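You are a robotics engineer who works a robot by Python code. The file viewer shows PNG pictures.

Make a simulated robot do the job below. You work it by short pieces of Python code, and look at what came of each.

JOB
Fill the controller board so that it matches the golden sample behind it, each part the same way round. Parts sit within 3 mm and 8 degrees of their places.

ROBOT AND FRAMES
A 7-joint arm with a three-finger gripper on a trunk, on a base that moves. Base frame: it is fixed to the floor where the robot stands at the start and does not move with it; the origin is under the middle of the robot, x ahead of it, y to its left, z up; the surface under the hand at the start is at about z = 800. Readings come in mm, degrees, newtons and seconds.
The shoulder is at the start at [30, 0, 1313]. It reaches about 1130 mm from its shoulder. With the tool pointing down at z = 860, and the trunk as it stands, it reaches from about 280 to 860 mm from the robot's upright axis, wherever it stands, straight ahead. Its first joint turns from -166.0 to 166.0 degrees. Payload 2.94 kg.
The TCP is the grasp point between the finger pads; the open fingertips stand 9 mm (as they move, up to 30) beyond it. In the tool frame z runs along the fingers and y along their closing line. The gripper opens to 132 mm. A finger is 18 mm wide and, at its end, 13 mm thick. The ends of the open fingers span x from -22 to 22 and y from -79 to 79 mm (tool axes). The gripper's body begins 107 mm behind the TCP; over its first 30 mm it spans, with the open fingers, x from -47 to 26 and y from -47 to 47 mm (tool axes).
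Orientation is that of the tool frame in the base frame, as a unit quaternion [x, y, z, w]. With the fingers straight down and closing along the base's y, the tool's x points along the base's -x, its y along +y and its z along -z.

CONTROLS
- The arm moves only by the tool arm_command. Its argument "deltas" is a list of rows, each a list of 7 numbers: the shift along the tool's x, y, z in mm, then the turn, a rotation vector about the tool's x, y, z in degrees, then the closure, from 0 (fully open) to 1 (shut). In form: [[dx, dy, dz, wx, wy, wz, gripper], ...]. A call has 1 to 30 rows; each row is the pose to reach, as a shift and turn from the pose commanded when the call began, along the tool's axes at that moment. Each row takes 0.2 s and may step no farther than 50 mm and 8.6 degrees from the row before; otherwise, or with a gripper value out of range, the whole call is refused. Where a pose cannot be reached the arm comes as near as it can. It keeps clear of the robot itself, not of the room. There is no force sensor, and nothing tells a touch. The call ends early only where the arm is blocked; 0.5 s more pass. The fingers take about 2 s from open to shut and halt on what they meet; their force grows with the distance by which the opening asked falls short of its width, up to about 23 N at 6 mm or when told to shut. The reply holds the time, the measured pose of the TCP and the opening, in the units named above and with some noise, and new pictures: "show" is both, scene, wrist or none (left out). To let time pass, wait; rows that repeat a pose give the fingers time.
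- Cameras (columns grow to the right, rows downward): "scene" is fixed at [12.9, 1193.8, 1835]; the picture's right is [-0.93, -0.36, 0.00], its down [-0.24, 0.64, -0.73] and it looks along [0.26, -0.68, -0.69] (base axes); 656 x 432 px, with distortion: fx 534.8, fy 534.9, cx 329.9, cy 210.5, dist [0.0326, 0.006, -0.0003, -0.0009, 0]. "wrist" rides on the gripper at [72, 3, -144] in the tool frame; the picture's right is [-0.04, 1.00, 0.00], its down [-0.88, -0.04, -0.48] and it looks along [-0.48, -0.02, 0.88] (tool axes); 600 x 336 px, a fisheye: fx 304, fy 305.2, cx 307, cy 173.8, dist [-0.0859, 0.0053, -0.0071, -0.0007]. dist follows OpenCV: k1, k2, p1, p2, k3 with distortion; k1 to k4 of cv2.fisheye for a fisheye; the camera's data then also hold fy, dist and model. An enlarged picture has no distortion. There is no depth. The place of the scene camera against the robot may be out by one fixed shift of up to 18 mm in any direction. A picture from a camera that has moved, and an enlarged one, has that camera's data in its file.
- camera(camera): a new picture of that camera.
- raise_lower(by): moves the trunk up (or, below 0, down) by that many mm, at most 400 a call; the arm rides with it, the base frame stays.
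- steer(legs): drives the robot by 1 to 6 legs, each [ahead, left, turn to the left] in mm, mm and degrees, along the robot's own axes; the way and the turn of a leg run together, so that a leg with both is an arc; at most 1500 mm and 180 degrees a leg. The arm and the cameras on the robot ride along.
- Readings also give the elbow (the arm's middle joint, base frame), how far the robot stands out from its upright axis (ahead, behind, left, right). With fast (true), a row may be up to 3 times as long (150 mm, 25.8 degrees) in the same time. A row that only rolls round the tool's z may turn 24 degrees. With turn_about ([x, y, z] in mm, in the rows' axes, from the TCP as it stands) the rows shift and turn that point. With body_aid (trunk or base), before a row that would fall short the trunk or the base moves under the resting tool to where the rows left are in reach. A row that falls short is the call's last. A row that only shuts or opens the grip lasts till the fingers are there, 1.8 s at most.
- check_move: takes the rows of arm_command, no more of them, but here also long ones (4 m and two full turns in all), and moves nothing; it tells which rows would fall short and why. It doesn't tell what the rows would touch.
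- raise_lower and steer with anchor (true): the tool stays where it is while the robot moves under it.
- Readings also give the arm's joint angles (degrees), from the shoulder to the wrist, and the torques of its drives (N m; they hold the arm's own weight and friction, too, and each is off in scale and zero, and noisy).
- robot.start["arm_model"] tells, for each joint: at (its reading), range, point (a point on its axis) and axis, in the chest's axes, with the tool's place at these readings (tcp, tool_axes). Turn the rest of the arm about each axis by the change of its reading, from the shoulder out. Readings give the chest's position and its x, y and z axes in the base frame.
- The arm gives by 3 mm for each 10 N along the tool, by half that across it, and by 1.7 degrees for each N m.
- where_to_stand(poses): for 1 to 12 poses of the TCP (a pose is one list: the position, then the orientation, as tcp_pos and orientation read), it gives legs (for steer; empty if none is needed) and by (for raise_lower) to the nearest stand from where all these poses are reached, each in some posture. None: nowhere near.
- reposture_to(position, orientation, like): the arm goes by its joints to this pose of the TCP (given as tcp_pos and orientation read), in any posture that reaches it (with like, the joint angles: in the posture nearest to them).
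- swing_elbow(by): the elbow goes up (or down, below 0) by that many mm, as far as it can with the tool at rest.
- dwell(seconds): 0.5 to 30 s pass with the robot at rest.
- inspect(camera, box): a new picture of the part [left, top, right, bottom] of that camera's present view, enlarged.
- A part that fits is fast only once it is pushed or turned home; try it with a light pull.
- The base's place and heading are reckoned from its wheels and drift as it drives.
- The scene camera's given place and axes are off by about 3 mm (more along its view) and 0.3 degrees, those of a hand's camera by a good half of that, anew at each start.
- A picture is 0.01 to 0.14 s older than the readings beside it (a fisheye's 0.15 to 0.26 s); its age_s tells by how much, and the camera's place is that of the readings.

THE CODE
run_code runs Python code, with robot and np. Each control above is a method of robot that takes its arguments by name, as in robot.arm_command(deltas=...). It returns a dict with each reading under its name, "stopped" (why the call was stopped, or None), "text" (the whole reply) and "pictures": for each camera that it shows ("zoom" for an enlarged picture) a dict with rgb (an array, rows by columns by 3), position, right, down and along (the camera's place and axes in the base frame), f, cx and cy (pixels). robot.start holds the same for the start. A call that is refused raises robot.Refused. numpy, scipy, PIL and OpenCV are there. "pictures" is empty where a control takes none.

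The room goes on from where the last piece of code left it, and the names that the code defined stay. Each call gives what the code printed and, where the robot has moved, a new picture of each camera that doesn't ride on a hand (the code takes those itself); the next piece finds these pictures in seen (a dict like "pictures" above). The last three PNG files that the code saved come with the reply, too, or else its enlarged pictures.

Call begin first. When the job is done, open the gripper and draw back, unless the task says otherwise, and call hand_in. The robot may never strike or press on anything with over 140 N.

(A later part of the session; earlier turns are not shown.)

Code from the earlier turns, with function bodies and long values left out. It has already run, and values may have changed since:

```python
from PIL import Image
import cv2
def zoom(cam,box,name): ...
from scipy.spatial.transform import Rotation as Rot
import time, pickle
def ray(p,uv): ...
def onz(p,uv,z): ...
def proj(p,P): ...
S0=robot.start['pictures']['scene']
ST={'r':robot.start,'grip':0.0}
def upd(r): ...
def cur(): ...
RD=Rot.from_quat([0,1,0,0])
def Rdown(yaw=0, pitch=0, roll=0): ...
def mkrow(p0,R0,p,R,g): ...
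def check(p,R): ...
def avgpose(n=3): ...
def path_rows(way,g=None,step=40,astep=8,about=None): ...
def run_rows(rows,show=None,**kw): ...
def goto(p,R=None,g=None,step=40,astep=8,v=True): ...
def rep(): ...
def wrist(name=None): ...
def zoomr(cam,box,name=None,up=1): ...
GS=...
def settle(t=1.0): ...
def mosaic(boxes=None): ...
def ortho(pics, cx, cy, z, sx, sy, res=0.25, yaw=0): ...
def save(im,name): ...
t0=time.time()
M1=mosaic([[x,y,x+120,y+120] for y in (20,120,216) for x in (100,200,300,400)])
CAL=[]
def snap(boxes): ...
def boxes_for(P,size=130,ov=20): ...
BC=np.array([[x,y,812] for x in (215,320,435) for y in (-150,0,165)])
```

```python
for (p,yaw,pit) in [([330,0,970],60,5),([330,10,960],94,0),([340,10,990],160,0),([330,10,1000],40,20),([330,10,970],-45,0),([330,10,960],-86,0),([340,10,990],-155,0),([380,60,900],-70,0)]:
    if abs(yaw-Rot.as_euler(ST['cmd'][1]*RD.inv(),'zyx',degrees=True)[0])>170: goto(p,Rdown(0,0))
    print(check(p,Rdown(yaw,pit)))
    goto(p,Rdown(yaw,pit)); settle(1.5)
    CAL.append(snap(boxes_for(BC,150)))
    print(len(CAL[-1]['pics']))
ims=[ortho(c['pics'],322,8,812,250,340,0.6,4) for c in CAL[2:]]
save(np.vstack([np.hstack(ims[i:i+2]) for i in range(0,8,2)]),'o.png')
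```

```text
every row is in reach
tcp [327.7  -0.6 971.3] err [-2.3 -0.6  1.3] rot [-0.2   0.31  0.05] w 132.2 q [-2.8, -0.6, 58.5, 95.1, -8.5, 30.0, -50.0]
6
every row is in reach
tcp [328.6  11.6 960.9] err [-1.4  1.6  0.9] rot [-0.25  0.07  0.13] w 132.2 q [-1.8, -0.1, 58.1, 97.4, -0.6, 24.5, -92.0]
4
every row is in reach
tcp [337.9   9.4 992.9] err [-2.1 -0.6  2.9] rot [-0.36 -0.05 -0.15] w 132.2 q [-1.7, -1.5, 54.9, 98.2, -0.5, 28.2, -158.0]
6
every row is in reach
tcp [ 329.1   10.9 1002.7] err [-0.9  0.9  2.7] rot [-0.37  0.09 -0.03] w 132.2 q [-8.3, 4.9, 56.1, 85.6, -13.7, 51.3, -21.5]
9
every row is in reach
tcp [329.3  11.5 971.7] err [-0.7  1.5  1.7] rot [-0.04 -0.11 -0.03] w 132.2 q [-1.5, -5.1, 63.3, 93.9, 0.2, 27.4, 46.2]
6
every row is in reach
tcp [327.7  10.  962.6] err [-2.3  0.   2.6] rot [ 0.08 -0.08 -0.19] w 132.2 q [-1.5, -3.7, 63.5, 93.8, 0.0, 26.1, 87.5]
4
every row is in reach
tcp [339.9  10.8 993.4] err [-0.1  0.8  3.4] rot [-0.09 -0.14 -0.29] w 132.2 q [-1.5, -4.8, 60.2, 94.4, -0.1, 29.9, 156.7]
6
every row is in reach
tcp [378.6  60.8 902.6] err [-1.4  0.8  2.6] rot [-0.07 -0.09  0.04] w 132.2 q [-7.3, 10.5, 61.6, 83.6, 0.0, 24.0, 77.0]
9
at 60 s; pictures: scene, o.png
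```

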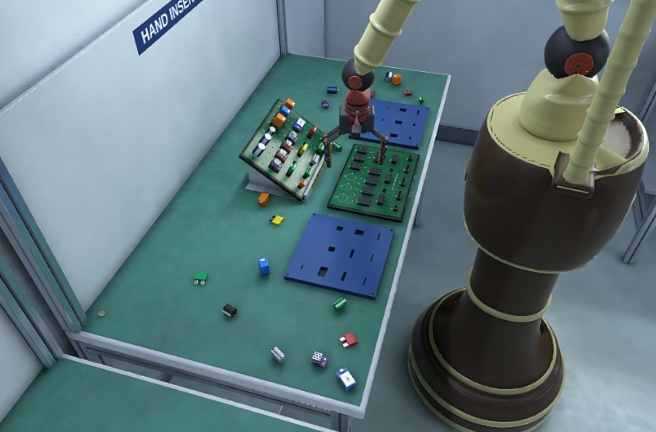

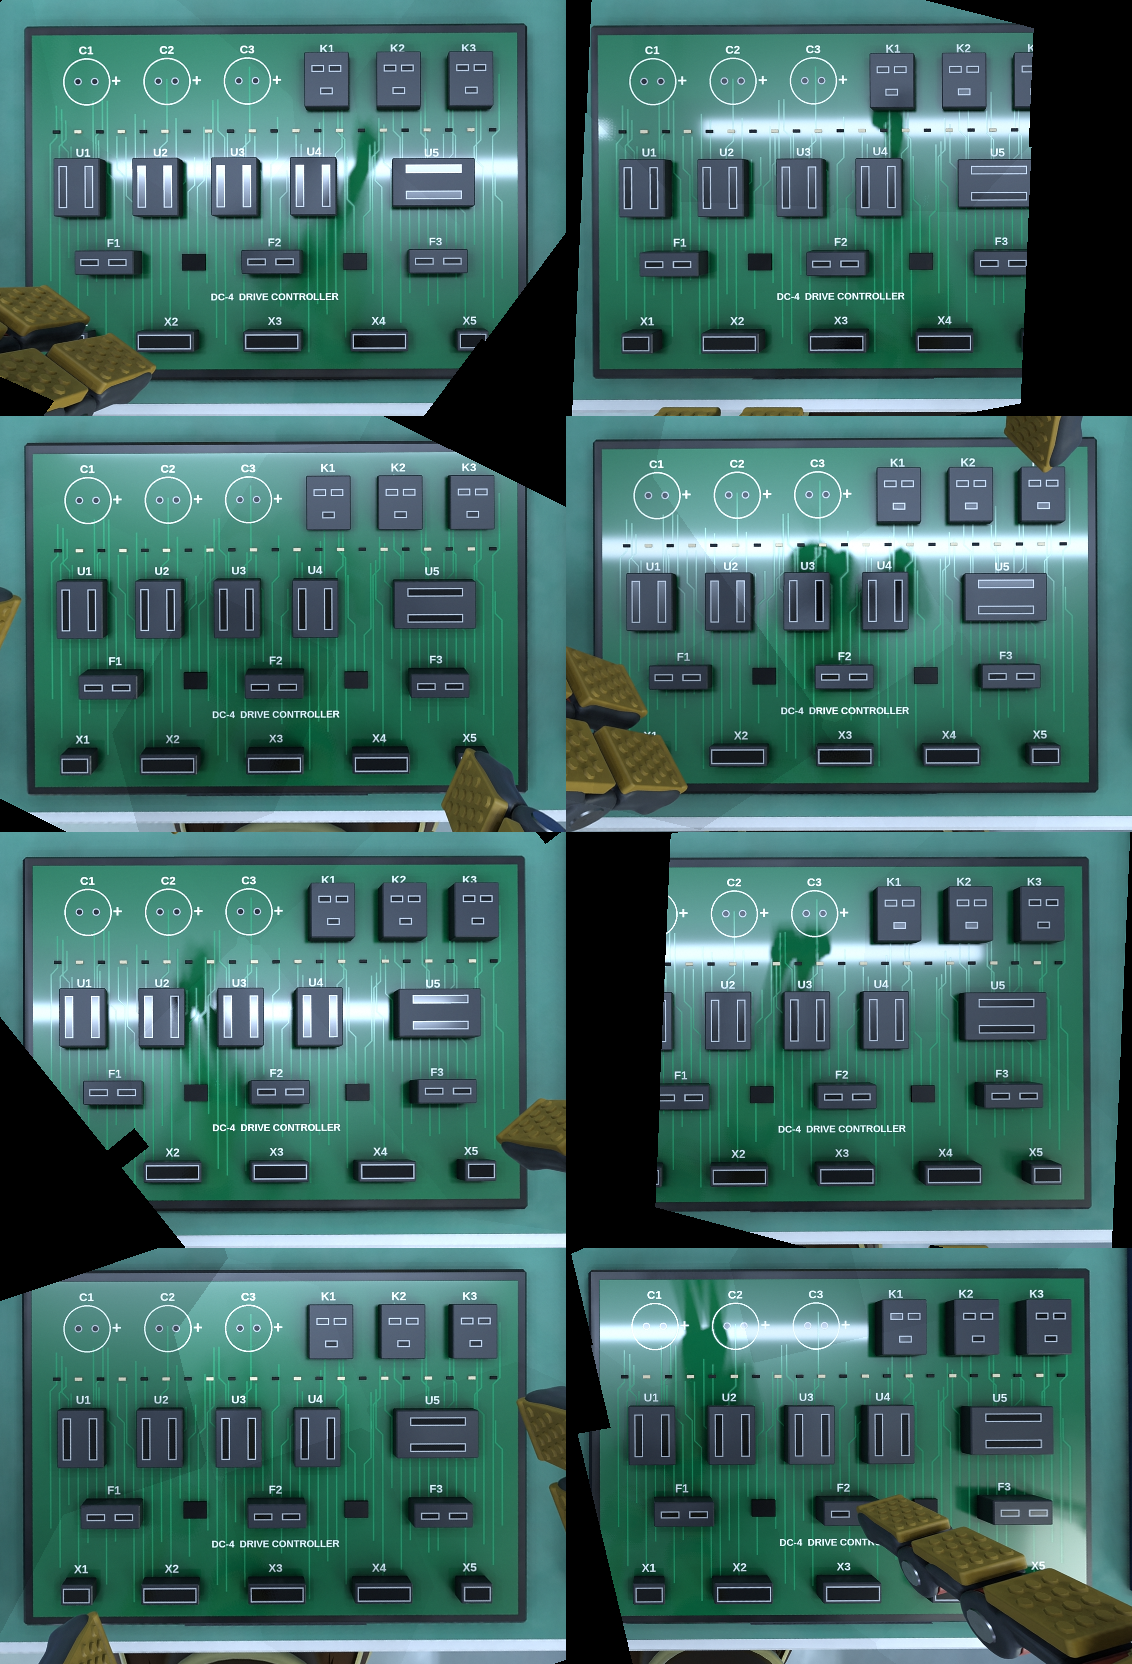

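```python
from scipy.optimize import least_squares
def opx2w(u,v,cx=322,cy=8,sx=250,sy=340,res=0.3,yaw=4):
    H=int(sx/res);W=int(sy/res); a=(H/2-v-0.5)*res; b=(W/2-u-0.5)*res
    c,s=np.cos(np.radians(yaw)),np.sin(np.radians(yaw))
    return np.array([cx+c*a-s*b,cy+s*a+c*b])
FE={ # name:(u,v,z guess,size x,size y)
'C1':(177.5,165,814,10,20),'C2':(338,164,814,10,20),'C3':(498.5,163,814,10,20),
'lC1':(177,102,814,9,14),'lC2':(338,101,814,9,14),'lC3':(498,100,814,9,14),
'tDC':(447,595,814,8,16),'tCO':(630,594,814,8,30),'lX1':(165,644,814,8,13),'lX3':(553,643,814,8,13),'lX5':(943,641,814,8,13),
'K1':(661.5,159,822,23,22),'K2':(806,158.5,822,23,22),'K3':(950,158,822,23,22),
'U1':(162.5,373,822,30,24),'U2':(319.5,372,822,30,24),'U3':(477.5,371,822,30,24),'U4':(635.5,370.5,822,30,24),'U5':(876,362,822,24,38),
'F1':(220.5,521.5,824,8,28),'F2':(553.5,520,824,8,28),'F3':(887,518.5,824,8,28),
'X1':(154,681.5,822,11,18),'X2':(340.5,681,822,11,34),'X3':(554.5,680,822,11,34),'X4':(769,679,822,11,34),'X5':(955.5,678,822,11,18)}
def camof(p): return np.array(p['position'],float),np.stack([p['right'],p['down'],p['along']],1)
def feat(im):
    g=im.astype(np.float32)[...,0]
    g=cv2.GaussianBlur(g,(0,0),1.0)
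    k=cv2.getStructuringElement(cv2.MORPH_ELLIPSE,(13,13))
    return cv2.morphologyEx(g,cv2.MORPH_TOPHAT,k)
def subpix(m):
    _,mx,_,(x,y)=cv2.minMaxLoc(m)
    if 0<x<m.shape[1]-1 and 0<y<m.shape[0]-1:
        dx=0.5*(m[y,x-1]-m[y,x+1])/(m[y,x-1]-2*m[y,x]+m[y,x+1]); dy=0.5*(m[y-1,x]-m[y+1,x])/(m[y-1,x]-2*m[y,x]+m[y+1,x])
        return x+dx,y+dy,mx
    return x,y,0
def match(T,pics,P,sx,sy,yaw,mar=6,res=0.125):
    im=ortho(pics,P[0],P[1],P[2],sx+2*mar,sy+2*mar,res,yaw)
    if (im.sum(2)==0).mean()>0.15: return None,0
    m=cv2.matchTemplate(feat(im),T,cv2.TM_CCOEFF_NORMED)
    x,y,s=subpix(m)
    a=((m.shape[0]-1)/2-y)*res; b=((m.shape[1]-1)/2-x)*res
    c,sn=np.cos(np.radians(yaw)),np.sin(np.radians(yaw))
    return np.array([P[0]+c*a-sn*b,P[1]+sn*a+c*b,P[2]]),s
ref=CAL[0]; o,_=camof(ref['pics'][0])
P0={};OBS=[]
for n,(u,v,z,sx,sy) in FE.items():
    q=np.r_[opx2w(u,v),812]; P=o+(q-o)*(z-o[2])/(812-o[2]); P0[n]=P
    rv=ref if n[0]!='U' else CAL[4]
    if n[0]=='U':
        T0=feat(ortho(ref['pics'],*P,sx,sy,0.125,4))
    T=feat(ortho(rv['pics'],*P,sx,sy,0.125,4))
    for i,c in enumerate(CAL):
        Q,s=match(T,c['pics'],P,sx,sy,4)
        if s>0.6:
            oc,Rc=camof(c['pics'][0]); d=Rc.T@(Q-oc); OBS.append((n,i,d/d[2],s))
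print(len(OBS))
names=list(FE)
CO=[camof(c['pics'][0]) for c in CAL]
def resid(x,perview=False):
    dR=Rot.from_rotvec(x[:3],degrees=True).as_matrix(); dt=x[3:6]; Ps=x[6:6+3*len(names)].reshape(-1,3)
    out=[]
    for n,i,d,s in OBS:
        oc,Rc=CO[i]; c=(Rc@dR).T@(Ps[names.index(n)]-(oc+Rc@dt))
        out+=list((c[:2]/c[2]-d[:2])*c[2])
    return np.array(out)
x0=np.r_[np.zeros(6),np.concatenate([P0[n] for n in names])]
sol=least_squares(resid,x0,loss='soft_l1',f_scale=0.2)
print(sol.x[:6]); rs=resid(sol.x).reshape(-1,2); print('rms',np.sqrt((rs**2).mean()),np.median(np.abs(rs)))
for i in range(len(CAL)):
    k=[j for j,ob in enumerate(OBS) if ob[1]==i]; print(i,len(k),np.median(rs[k],0),np.median(np.abs(rs[k]-np.median(rs[k],0)),0))
PB=dict(zip(names,sol.x[6:].reshape(-1,3)))
for n in names: print(n,PB[n],sum(ob[0]==n for ob in OBS))
```

```text
249
[-0.68  0.57 -0.1  -3.12 -3.75 -2.73]
rms 0.6417557160620835 0.28513775701173
0 27 [-0.03  0.17] [0.04 0.1 ]
1 27 [ 0.38 -0.07] [0.26 0.1 ]
2 24 [-0.54  0.02] [0.07 0.08]
3 22 [0.12 0.05] [0.16 0.1 ]
4 26 [-0.75 -0.99] [0.39 0.24]
5 26 [ 1.77 -0.11] [0.15 0.12]
6 25 [-0.03  0.07] [0.13 0.08]
7 21 [0.6  0.74] [0.13 0.08]
8 27 [0.05 0.52] [0.1  0.14]
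9 24 [-0.41 -0.26] [0.1  0.17]
C1 [389.35 131.02 813.03] 9
C2 [393.2   82.8  812.79] 10
C3 [397.08  34.44 812.6 ] 10
lC1 [408.46 132.71 812.85] 9
lC2 [412.3   84.3  812.64] 10
lC3 [416.15  36.03 812.48] 10
tDC [265.88  40.2  812.22] 10
tCO [270.14 -14.87 811.91] 9
lX1 [245.13 123.86 812.26] 7
lX3 [253.77   7.17 811.94] 10
lX5 [ 263.2  -109.49  812.89] 9
K1 [398.46 -14.21 820.55] 10
K2 [401.61 -56.61 820.69] 10
K3 [404.81 -98.79 820.64] 9
U1 [325.06 128.01 820.87] 9
U2 [328.74  81.82 820.64] 10
U3 [332.45  35.17 820.44] 10
U4 [336.03 -11.53 820.3 ] 10
U5 [343.71 -82.06 820.76] 9
F1 [281.88 106.41 824.69] 9
F2 [289.32   9.58 824.22] 10
F3 [296.94 -86.99 824.71] 9
X1 [233.89 122.64 823.05] 6
X2 [237.98  68.36 822.63] 10
X3 [242.84   5.82 822.09] 10
X4 [247.71 -56.76 821.95] 9
X5 [ 252.3  -110.66  822.76] 6
at 60 s; pictures: none, as the robot has not moved
```

```python
nv=len(CAL); nn=len(names)
oi=np.array([o_[1] for o_ in OBS]); on=np.array([names.index(o_[0]) for o_ in OBS]); od=np.array([o_[2] for o_ in OBS])
OC=np.array([c[0] for c in CO]); RC=np.array([c[1] for c in CO])
def resid2(x,wp=0.05,wr=0.3):
    dR=Rot.from_rotvec(x[:3],degrees=True).as_matrix(); dt=x[3:6]; Ps=x[6:6+3*nn].reshape(-1,3); pv=x[6+3*nn:].reshape(-1,6)
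    Rv=Rot.from_rotvec(pv[:,:3],degrees=True).as_matrix()
    Rt=Rv@RC@dR; ot=OC+RC@dt+pv[:,3:]
    c=np.einsum('nij,ni->nj',Rt[oi],Ps[on]-ot[oi])
    e=(c[:,:2]-od[:,:2]*c[:,2:]).ravel()
    return np.r_[e,(pv[:,:3]*wr).ravel(),(pv[:,3:]*wp).ravel()]
x0=np.r_[sol.x,np.zeros(6*nv)]
s2=least_squares(resid2,x0,loss='soft_l1',f_scale=0.1)
e=resid2(s2.x)[:2*len(OBS)]; print(np.sqrt((e**2).mean()),np.median(abs(e)))
print(s2.x[:6])
pv=s2.x[6+3*nn:].reshape(-1,6)
for i in range(nv): print(i,pv[i],CAL[i]['q'])
PB=dict(zip(names,s2.x[6:6+3*nn].reshape(-1,3)))
for n in names: print(n,PB[n])
```

```text
0.024801759226039628 0.01527628621890642
[-0.26  0.06  0.21 -0.51  0.19 -3.26]
0 [ 0.03  0.07  0.    0.8   0.23 -0.37] [-1.3, -3.9, 56.7, 95.7, -1.1, 41.4, -2.1]
1 [ 0.06 -0.11 -0.02 -0.47  0.35  1.14] [-0.8, -10.6, 64.7, 104.8, 0.2, 21.0, -3.6]
2 [-0.02  0.06 -0.    0.98 -0.38 -0.43] [-2.8, -0.7, 58.6, 95.2, -8.6, 29.9, -49.6]
3 [-0.06 -0.11 -0.02 -0.21  0.12  0.19] [-1.7, -0.2, 58.1, 97.4, -0.3, 24.4, -92.2]
4 [ 0.05 -0.07 -0.04  1.3  -0.07  0.93] [-1.7, -1.5, 54.9, 98.2, -0.5, 28.2, -158.0]
5 [ 0.06  0.04  0.05 -1.63  0.61 -0.86] [-8.3, 4.9, 56.1, 85.6, -13.8, 51.3, -21.7]
6 [-0.06  0.03 -0.03  0.17  0.15 -0.32] [-1.5, -5.1, 63.3, 94.0, 0.2, 27.5, 46.1]
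7 [-0.01 -0.07 -0.02  0.24 -0.32  0.5 ] [-1.5, -3.7, 63.5, 93.8, 0.0, 26.1, 87.4]
8 [-0.01  0.08  0.06 -0.11 -0.05 -0.6 ] [-1.5, -4.8, 60.3, 94.5, -0.1, 29.8, 156.4]
9 [ 0.01 -0.    0.   -1.27 -0.65 -0.04] [-7.3, 10.5, 61.6, 83.5, 0.1, 24.0, 77.1]
C1 [389.66 129.11 817.59]
C2 [393.11  81.33 817.57]
C3 [396.58  33.59 817.48]
lC1 [408.54 130.62 817.37]
lC2 [411.99  82.66 817.33]
lC3 [415.43  35.   817.3 ]
tDC [267.07  40.36 817.19]
tCO [270.98 -14.1  817.16]
lX1 [246.9  123.32 817.16]
lX3 [254.88   7.84 817.13]
lX5 [ 263.23 -107.94  817.22]
K1 [397.62 -14.38 825.45]
K2 [400.52 -56.36 825.43]
K3 [403.4  -98.16 825.42]
U1 [326.16 126.67 825.41]
U2 [329.5   80.89 825.48]
U3 [332.8   34.86 825.48]
U4 [335.99 -11.23 825.4 ]
U5 [343.19 -81.14 825.43]
F1 [283.33 105.67 829.33]
F2 [290.08   9.98 829.4 ]
F3 [296.92 -85.66 829.4 ]
X1 [235.98 122.33 827.32]
X2 [239.73  68.43 827.33]
X3 [244.14   6.62 827.32]
X4 [248.56 -55.27 827.3 ]
X5 [ 252.47 -108.96  827.38]
at 60 s; pictures: none, as the robot has not moved
```

```python
HE_R=Rot.from_rotvec(s2.x[:3],degrees=True).as_matrix(); HE_t=s2.x[3:6].copy()
def fix(p):
    if p.get('fixed'): return p
    o,Rc=camof(p); U,_,Vt=np.linalg.svd(Rc); Rc=U@Vt
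    q=dict(p); R2=Rc@HE_R; q['position']=o+Rc@HE_t; q['right'],q['down'],q['along']=R2.T; q['fixed']=True
    return q
def wrist(name=None):
    p=fix(robot.camera(camera='wrist')['pictures']['wrist'])
    if name: Image.fromarray(p['rgb']).save(name)
    return p
def mosaic(boxes):
    return [fix(robot.inspect(camera='wrist',box=[int(v) for v in b])['pictures']['zoom']) for b in boxes]
def grip(g,n=1):
    p,R=ST['cmd']; r=run_rows([(p,R,g)]*n); return r['gripper_width']
goto([330,250,1000],Rdown(-80,0))
ims=[];ims2=[]
for g in (0.3,0.5,0.65,0.8,0.9,1.0):
    w=grip(g); settle(0.5); print(g,w,ST['r']['gripper_width'],ST['r']['tcp_pos'])
    ims.append(wrist()['rgb'])
    uv=proj(S0,cur()[0]+[0,0,55])[0]
    ims2.append(cv2.resize(robot.inspect(camera='scene',box=[int(uv[0]-45),int(uv[1]-45),int(uv[0]+45),int(uv[1]+45)])['pictures']['zoom']['rgb'],(600,400)))
save(np.vstack([np.hstack(ims[i:i+2]) for i in range(0,6,2)]),'o.png')
save(np.vstack([np.hstack(ims2[i:i+2]) for i in range(0,6,2)]),'o2.png')
```

```text
tcp [327.4 252.5 998.9] err [-2.6  2.5 -1.1] rot [-0.24 -0.1   0.23] w 132.2 q [-30.8, 2.9, 55.3, 87.7, -0.5, 33.9, 111.0]
0.3 92.0 92.0 [327.1, 252.8, 998.5]
0.5 66.0 66.0 [328.1, 251.0, 999.5]
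0.65 46.3 46.3 [328.0, 252.3, 999.1]
0.8 26.0 26.0 [328.5, 252.1, 999.4]
0.9 12.8 12.8 [328.2, 252.1, 998.7]
1.0 0.0 0.0 [328.3, 252.8, 999.0]
at 70 s; pictures: scene, o.png, o2.png
```

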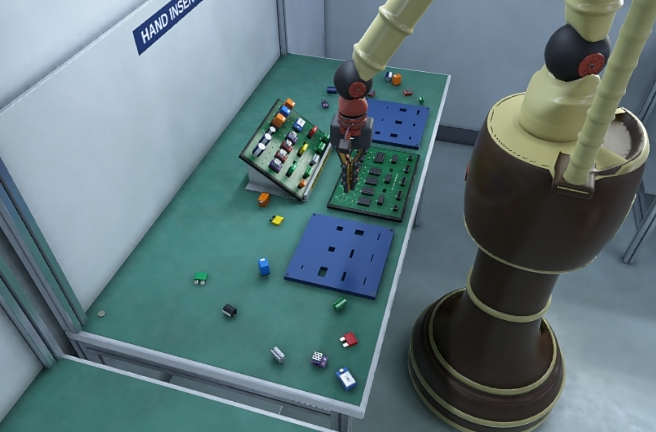

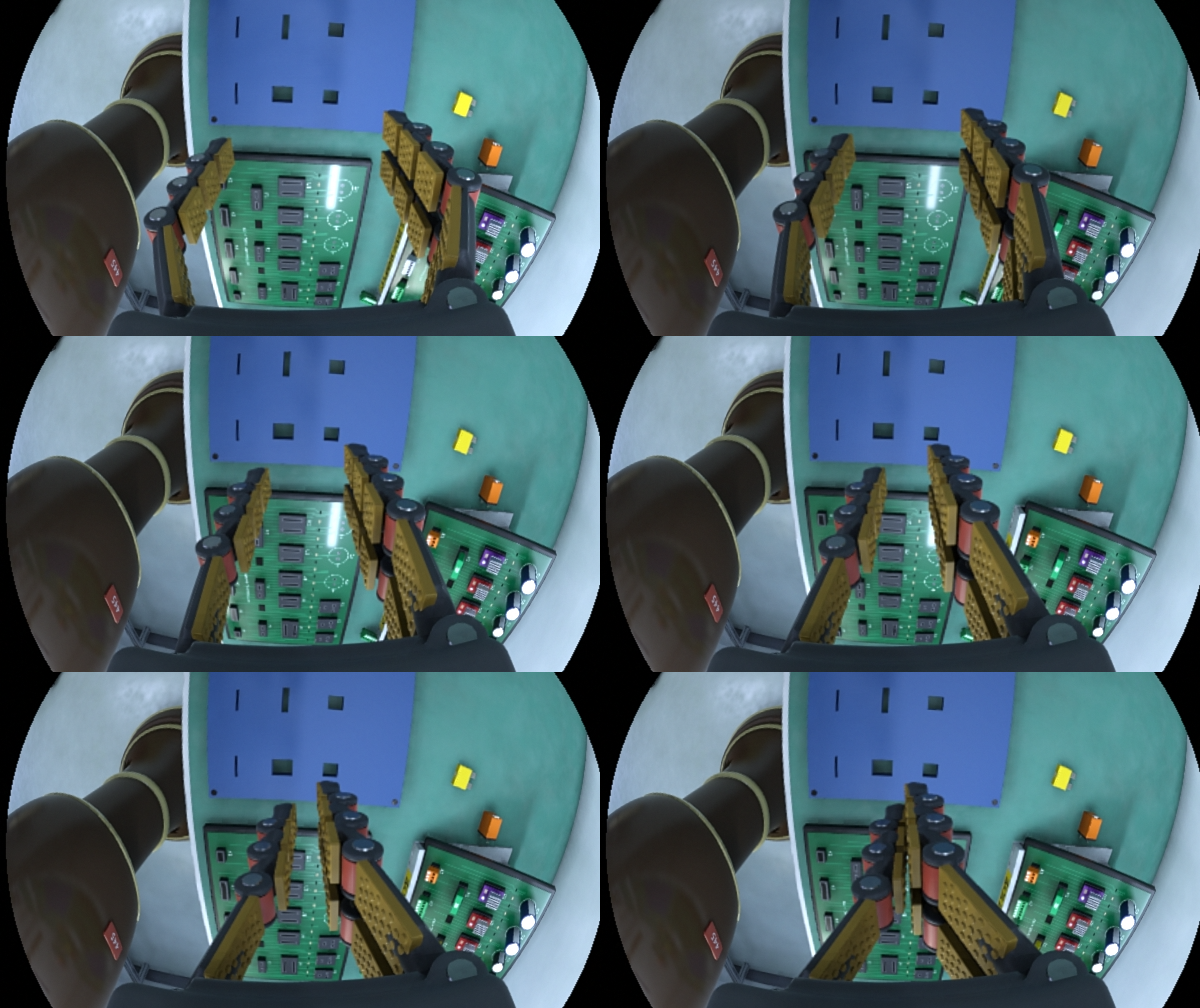

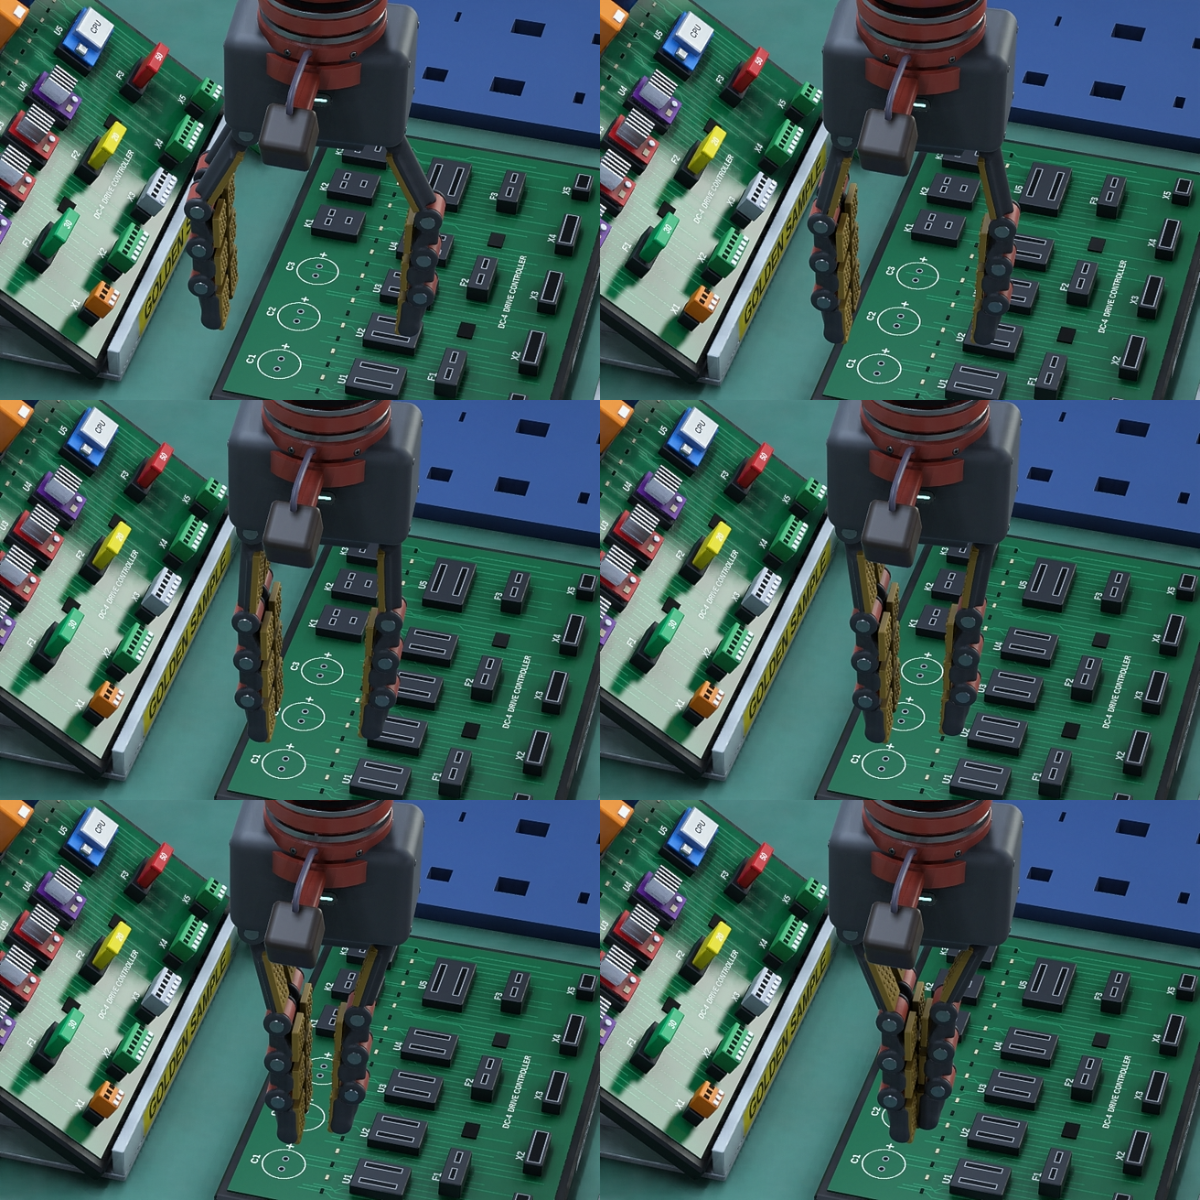

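```python
CT=np.array([72,3,-144.])
def toolcam(p):
    # camera of a (fixed) wrist picture expressed in the tool frame
    q=dict(p); q['position']=TC_o; q['right'],q['down'],q['along']=TC_R.T; return q
# nominal mount from the readings
Rs=[];os_=[]
for c in CAL:
    o,Rc=camof(c['full']); Rs.append(c['R'].inv().as_matrix()@Rc); os_.append(c['R'].inv().apply(o-c['p']))
NC_R=Rot.from_matrix(np.array(Rs)).mean().as_matrix(); NC_o=np.mean(os_,0)
print(NC_R.T,NC_o,np.std(os_,0))
TC_R=NC_R@HE_R; TC_o=NC_o+NC_R@HE_t; print(TC_R.T,TC_o)
goto([330,300,1000],Rdown(-80,0))
FT={}
for g in (1.0,0.9,0.8,0.65,0.5,0.3,0.0):
    grip(g); w=settle(0.5)['gripper_width']
    uv=proj(toolcam(wrist()),[[0,-w/2,25],[0,w/2,25]])
    a=mosaic([[uv[0,0]-35,uv[0,1]-40,uv[0,0]+35,uv[0,1]+30],[uv[1,0]-35,uv[1,1]-40,uv[1,0]+35,uv[1,1]+30]])
    FT[w]=[toolcam(x) for x in a]
print(list(FT), FT[w][0]['rgb'].shape)
ws=list(FT)
save(np.hstack(FT_ws:=[np.vstack([FT[w][0]['rgb'],FT[w][1]['rgb']]) for w in ws[4:]]),'o.png')
save(np.hstack([np.vstack([FT[w][0]['rgb'],FT[w][1]['rgb']]) for w in ws[1:4]]),'o2.png')
```

```text
[[-0.04  1.   -0.  ]
 [-0.88 -0.04 -0.48]
 [-0.47 -0.02  0.88]] [  72.13    3.   -142.88] [0.7  1.07 0.77]
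[[-0.05  1.   -0.  ]
 [-0.88 -0.04 -0.48]
 [-0.48 -0.02  0.88]] [  73.54    2.55 -145.84]
tcp [ 328.1  302.2 1001.1] err [-1.9  2.2  1.1] rot [-0.07 -0.09  0.14] w 0.0 q [-35.4, 6.3, 53.6, 84.1, -0.1, 35.7, 115.2]
[0.0, 12.9, 25.8, 45.9, 66.1, 92.1, 132.0] (600, 600, 3)
at 81 s; pictures: scene, o.png, o2.png
```

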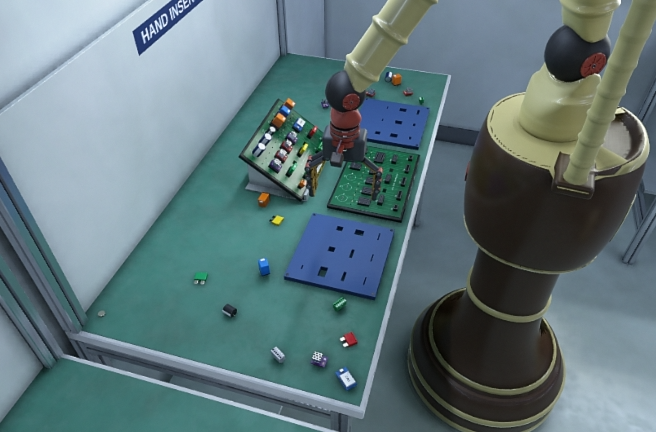

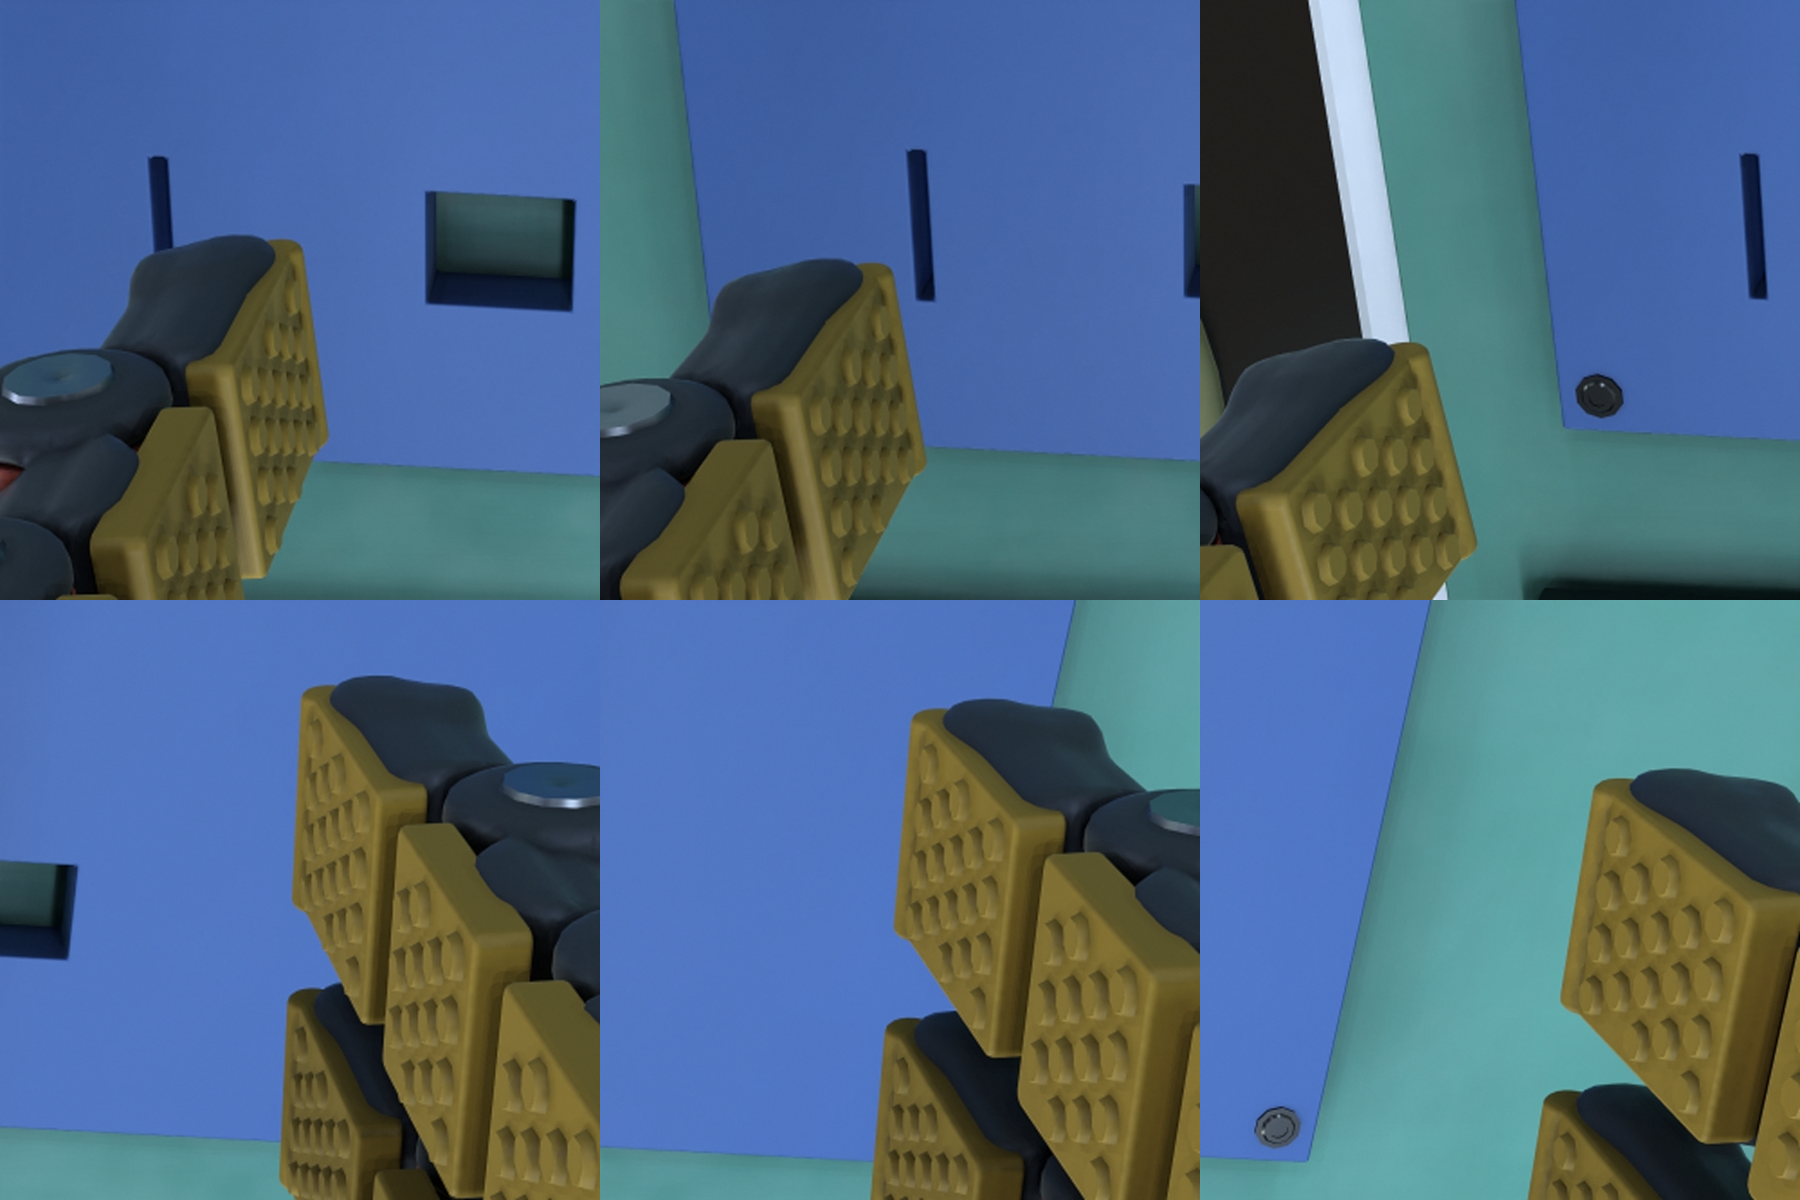

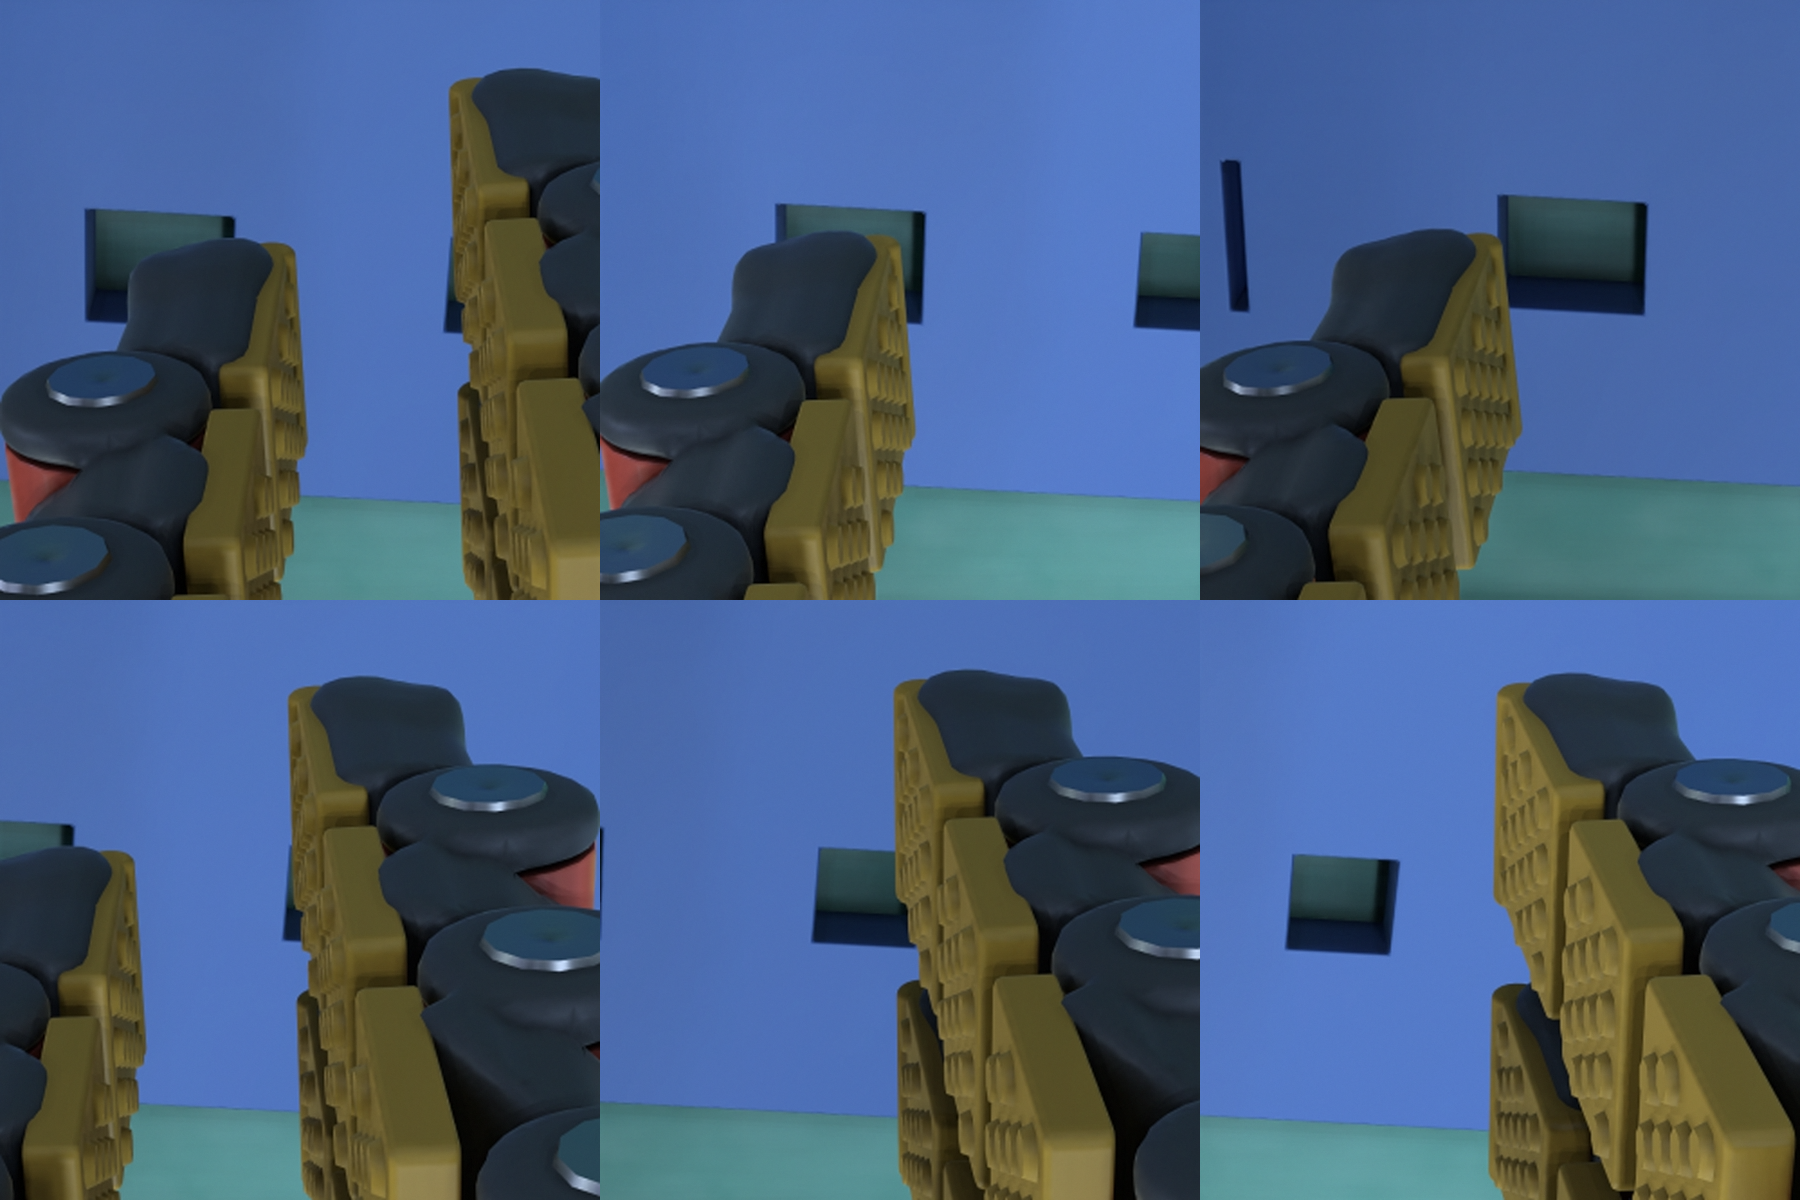

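```python
D={66.1:[(0,9,301,245),(0,-9,328,441),(1,22,303,90),(1,4,294,305),(1,-4,289,395)],
92.1:[(0,9,290,268),(0,-9,326,467),(1,22,312,114),(1,4,295,330),(1,-4,287,425)],
132.0:[(0,9,227,347),(0,-9,276,550),(1,22,395,185),(1,4,361,402),(1,-4,345,498)],
12.9:[(0,9,295,247),(0,-9,307,445),(1,22,290,92),(1,-4,298,398)],
25.8:[(0,9,300,240),(0,-9,315,435),(1,22,295,85),(1,-4,297,388)],
45.9:[(0,9,301,238),(0,-9,322,435),(1,22,298,89),(1,4,294,300),(1,-4,293,390)]}
wl=sorted(D)
def rf(x):
    out=[]
    for k,w in enumerate(wl):
        for s,xx,u,v in D[w]:
            sg=2*s-1
            hx=np.sign(xx-(0 if s==0 else (13 if xx>0 else -13)))*x[3]
            out+=list(proj(FT[w][s],[xx+x[0]+hx,sg*(w/2+x[2])+x[1],x[4+k]])[0]-[u,v])
    return np.array(out)
s3=least_squares(rf,np.r_[0,0,0,0,[25]*6]); print(wl,s3.x,np.abs(s3.fun).max())
# board model
c0=np.mean([PB[n] for n in ('F1','F2','F3')],0)
v=(PB['X1']-PB['X5'])+(PB['F1']-PB['F3'])+(PB['C1']-PB['K3']); BYAW=np.degrees(np.arctan2(-v[0],v[1])); print(BYAW)
RB=Rot.from_euler('z',BYAW,degrees=True)
for n in names: print(n,RB.inv().apply(PB[n]-np.r_[c0[:2],817.3]))
```

```text
[12.9, 25.8, 45.9, 66.1, 92.1, 132.0] [-0.25 -0.15  0.14 -0.11 25.76 27.09 27.32 26.   21.72  6.22] 2.7005889007447195
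3.8561234772828987
C1 [107.34 112.15   0.29]
C2 [107.56  64.25   0.27]
C3 [107.82  16.38   0.18]
lC1 [126.28 112.39   0.07]
lC2 [126.49  64.3    0.03]
lC3 [126.72  16.52   0.  ]
tDC [-20.94  31.85  -0.11]
tCO [-20.71 -22.76  -0.14]
lX1 [-35.49 115.97  -0.14]
lX3 [-35.29   0.22  -0.17]
lX5 [ -34.75 -115.85   -0.08]
K1 [105.63 -31.55   8.15]
K2 [105.69 -73.62   8.13]
K3 [ 105.76 -115.53    8.12]
U1 [ 43.82 113.99   8.11]
U2 [44.07 68.09  8.18]
U3 [44.27 21.93  8.18]
U4 [ 44.35 -24.27   8.1 ]
U5 [ 46.83 -94.5    8.13]
F1 [-0.33 95.91 12.03]
F2 [-0.03 -0.02 12.1 ]
F3 [  0.36 -95.9   12.1 ]
X1 [-46.45 115.72  10.02]
X2 [-46.34  61.69  10.03]
X3 [-46.09  -0.27  10.02]
X4 [-45.84 -62.32  10.  ]
X5 [ -45.56 -116.16   10.08]
at 81 s; pictures: none, as the robot has not moved
```

```python
dz=2.8
HE_t=HE_t+NC_R.T@np.array([-0.0,0,dz]); TC_o=NC_o+NC_R@HE_t; print(TC_o,HE_t)
def tipz(w): return np.interp(w,[0,12.9,25.8,36,45.9,66.1,92.1,132],[26.5,28.6,29.9,30.2,30.1,28.8,24.5,9])
def withpose(pics,o,Rm):
    out=[]
    for p in pics:
        q=dict(p); q['position']=o; q['right'],q['down'],q['along']=Rm.T; q['fixed']=True; out.append(q)
    return out
dR=Rot.from_rotvec(s2.x[:3],degrees=True).as_matrix()
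CV=[]
for i,c in enumerate(CAL):
    Rt=Rot.from_rotvec(pv[i,:3],degrees=True).as_matrix()@RC[i]@dR; ot=OC[i]+RC[i]@s2.x[3:6]+pv[i,3:]-[0,0,dz]
    CV.append(withpose(c['pics'],ot,Rt))
PB={n:s2.x[6:6+3*nn].reshape(-1,3)[k]-[0,0,dz] for k,n in enumerate(names)}
v=(PB['X1']-PB['X5'])+(PB['F1']-PB['F3']); BYAW=np.degrees(np.arctan2(-v[0],v[1])); print(BYAW)
RB=Rot.from_euler('z',BYAW,degrees=True); B0=np.r_[c0[:2],817.3-dz]
def b2w(p): return B0+RB.apply(p)
def w2b(p): return RB.inv().apply(np.array(p)-B0)
def medortho(P,sx,sy,res):
    st=np.array([ortho(cv_,*P,sx,sy,res,BYAW) for cv_ in CV]).astype(np.float32)
    st[st.sum(-1)==0]=np.nan
    return np.nan_to_num(np.nanmedian(st,0)).astype(np.uint8)
NOM={'C1':(107.5,112,0),'C2':(107.5,64,0),'C3':(107.5,16,0),'K1':(106,-32,8),'K2':(106,-74,8),'K3':(106,-116,8),
'U1':(44,114,8),'U2':(44,68,8),'U3':(44,22,8),'U4':(44,-24,8),'U5':(46,-94,8),'F1':(0,96,12),'F2':(0,0,12),'F3':(0,-96,12),
'X1':(-46,116,10),'X2':(-46,62,10),'X3':(-46,0,10),'X4':(-46,-62,10),'X5':(-46,-116,10)}
def grid(im,res,step=5):
    im=im.copy(); H,W=im.shape[:2]
    for k in range(-20,21):
        x=int(round(W/2+k*step/res-0.5)); y=int(round(H/2+k*step/res-0.5))
        L=14 if k else 40
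        if 0<=x<W: im[:L,x]=(255,0,0); im[-L:,x]=(255,0,0)
        if 0<=y<H: im[y,:L]=(255,0,0); im[y,-L:]=(255,0,0)
    im[H//2,W//2-6:W//2+7]=(255,0,0); im[H//2-6:H//2+7,W//2]=(255,0,0)
    return im
ims=[grid(medortho(b2w(NOM[n]),50,56,0.1),0.1) for n in ('C2','K2','U2','U5','F2','X1')]
save(np.vstack([np.hstack(ims[:3]),np.hstack(ims[3:])]),'o.png')
for n in names: print(n,w2b(PB[n]))
```

```text
[  73.54    2.55 -143.04] [-0.51 -1.14 -0.8 ]
4.069798327893309
C1 [107.75 111.75   0.29]
C2 [107.8   63.85   0.27]
C3 [107.88  15.98   0.18]
lC1 [126.69 111.91   0.07]
lC2 [126.73  63.83   0.03]
lC3 [126.78  16.05   0.  ]
tDC [-20.82  31.93  -0.11]
tCO [-20.79 -22.68  -0.14]
lX1 [-35.06 116.11  -0.14]
lX3 [-35.29   0.35  -0.17]
lX5 [ -35.18 -115.72   -0.08]
K1 [105.51 -31.95   8.15]
K2 [105.42 -74.02   8.13]
K3 [ 105.33 -115.92    8.12]
U1 [ 44.24 113.82   8.11]
U2 [44.32 67.93  8.18]
U3 [44.35 21.77  8.18]
U4 [ 44.26 -24.43   8.1 ]
U5 [ 46.48 -94.67   8.13]
F1 [ 0.03 95.91 12.03]
F2 [-0.03 -0.02 12.1 ]
F3 [  0.  -95.9  12.1]
X1 [-46.02 115.89  10.02]
X2 [-46.11  61.87  10.03]
X3 [-46.09  -0.1   10.02]
X4 [-46.07 -62.15  10.  ]
X5 [ -45.99 -115.99   10.08]
at 81 s; pictures: o.png
```

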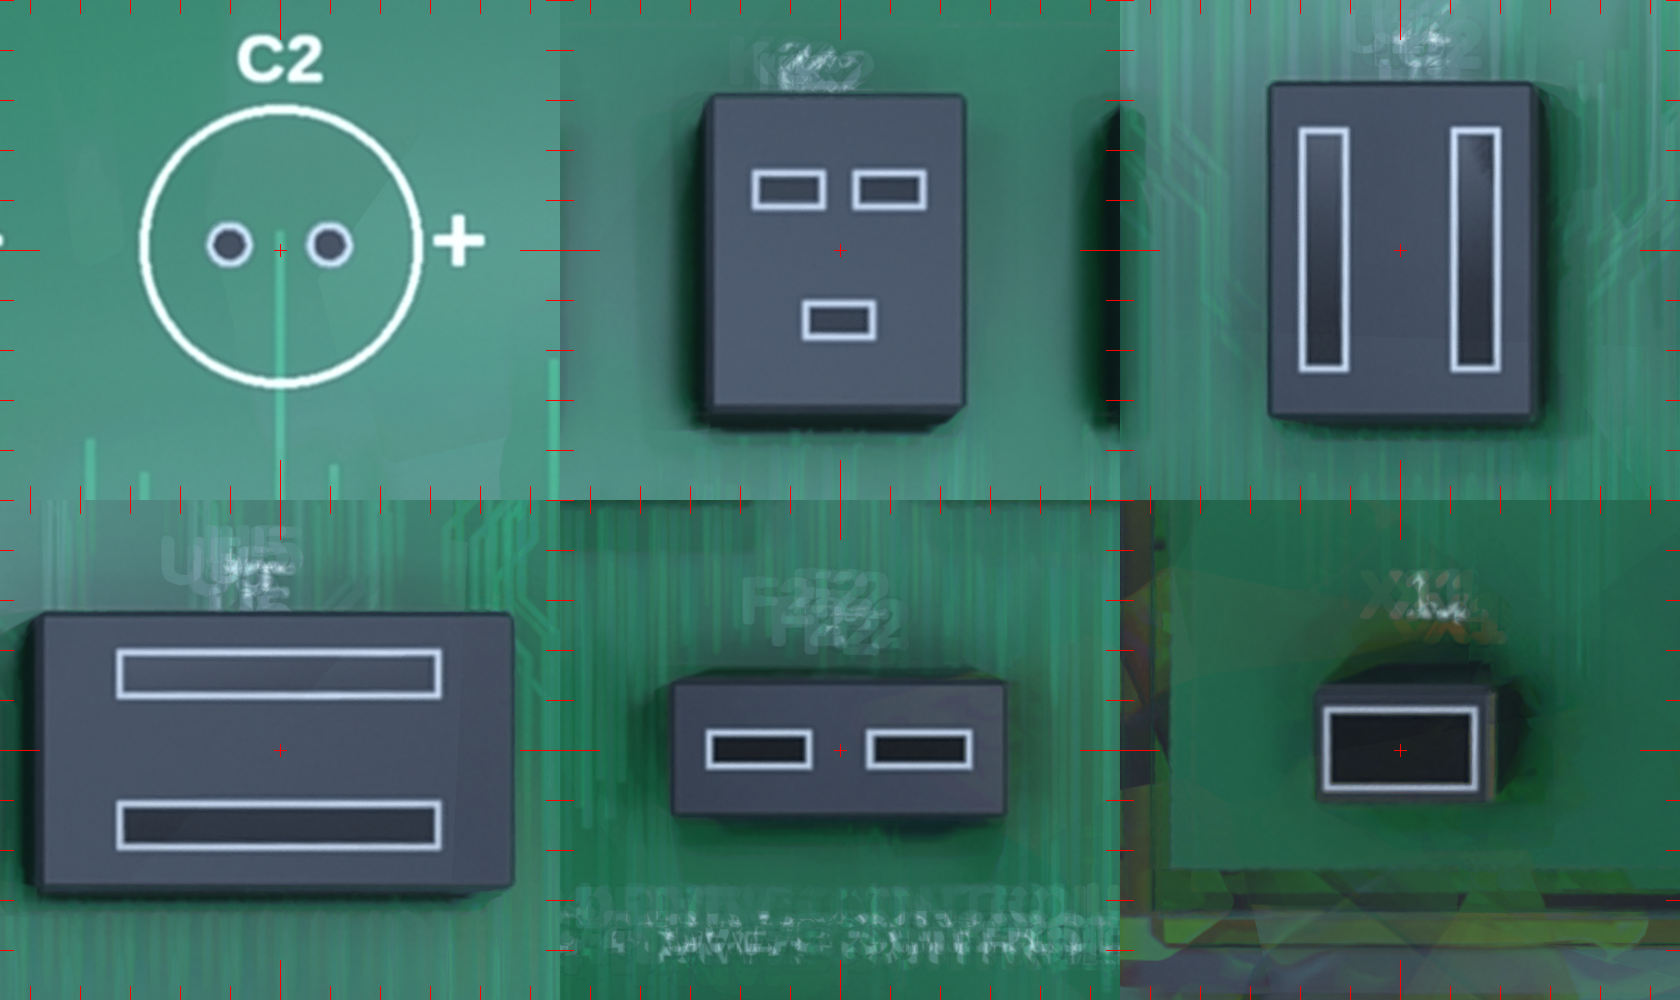

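```python
for n in ('C1','C2','C3'): NOM[n]=(108,)+NOM[n][1:]
def zat(P,size=60,w=None):
    # enlarged wrist picture of about size mm around world point P
    if w is None: w=wrist()
    uv=proj(w,P)[0]; d=np.linalg.norm(np.array(P)-w['position']); h=max(20,size/2/d*304)
    x0=np.clip(uv[0]-h,0,600-2*h); y0=np.clip(uv[1]-h,0,336-2*h)
    return mosaic([[x0,y0,x0+2*h,y0+2*h]])[0]
def tile(ims,nc=3,rot=False,sz=None):
    ims=[(i['rgb'] if isinstance(i,dict) else i) for i in ims]
    if rot: ims=[np.ascontiguousarray(i[::-1,::-1]) for i in ims]
    if sz: ims=[cv2.resize(i,(sz,int(sz*i.shape[0]/i.shape[1])),interpolation=cv2.INTER_AREA) for i in ims]
    while len(ims)%nc: ims.append(np.zeros_like(ims[0]))
    return np.vstack([np.hstack(ims[i:i+nc]) for i in range(0,len(ims),nc)])
PT=dict(cpu=(190,654),purp=(260,631),grey=(347,653),redf=(217,564),g6a=(270,479),blk=(500,588),gf=(615,529),brel=(484,442),yf=(529,275),orel=(595,213),
g6b=(487,-97),purp2=(614,-318),cap1=(624,-415),o3=(538,-411),red1=(488,-444),cap2=(459,-577),orel2=(421,-568),red2=(361,-500),g3=(302,-457))
VW={n:[] for n in PT}
goto([270,560,960],Rdown(30,5)); settle(1)
w=wrist('w.png')
for n in ('cpu','purp','grey','redf','g6a'): VW[n].append(zat([*PT[n],808],80,w))
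goto([500,480,960],Rdown(30,5)); settle(1)
w=wrist()
for n in ('blk','gf','brel'): VW[n].append(zat([*PT[n],808],80,w))
goto([500,320,980],Rdown(-30,5)); settle(1)
w=wrist()
for n in ('yf','orel'): VW[n].append(zat([*PT[n],808],80,w))
L=['cpu','purp','grey','redf','g6a','blk','gf','brel','yf','orel']
save(tile([VW[n][0] for n in L],4,True,450),'o.png')
```

```text
tcp [268.5 560.8 961.1] err [-1.5  0.8  1.1] rot [-0.22  0.04 -0.17] w 132.0 q [-56.2, 34.3, 41.0, 57.7, 2.7, 51.3, 24.3]
tcp [500.9 480.2 961.9] err [0.9 0.2 1.9] rot [-0.22  0.04 -0.17] w 132.0 q [-38.7, 53.1, 27.5, 40.5, 0.7, 63.5, 8.3]
tcp [498.4 320.6 980.4] err [-1.6  0.6  0.4] rot [-0.25  0.05  0.07] w 132.0 q [-26.8, 33.4, 38.8, 59.9, 5.1, 50.6, 53.2]
at 93 s; pictures: scene, w.png, o.png
```

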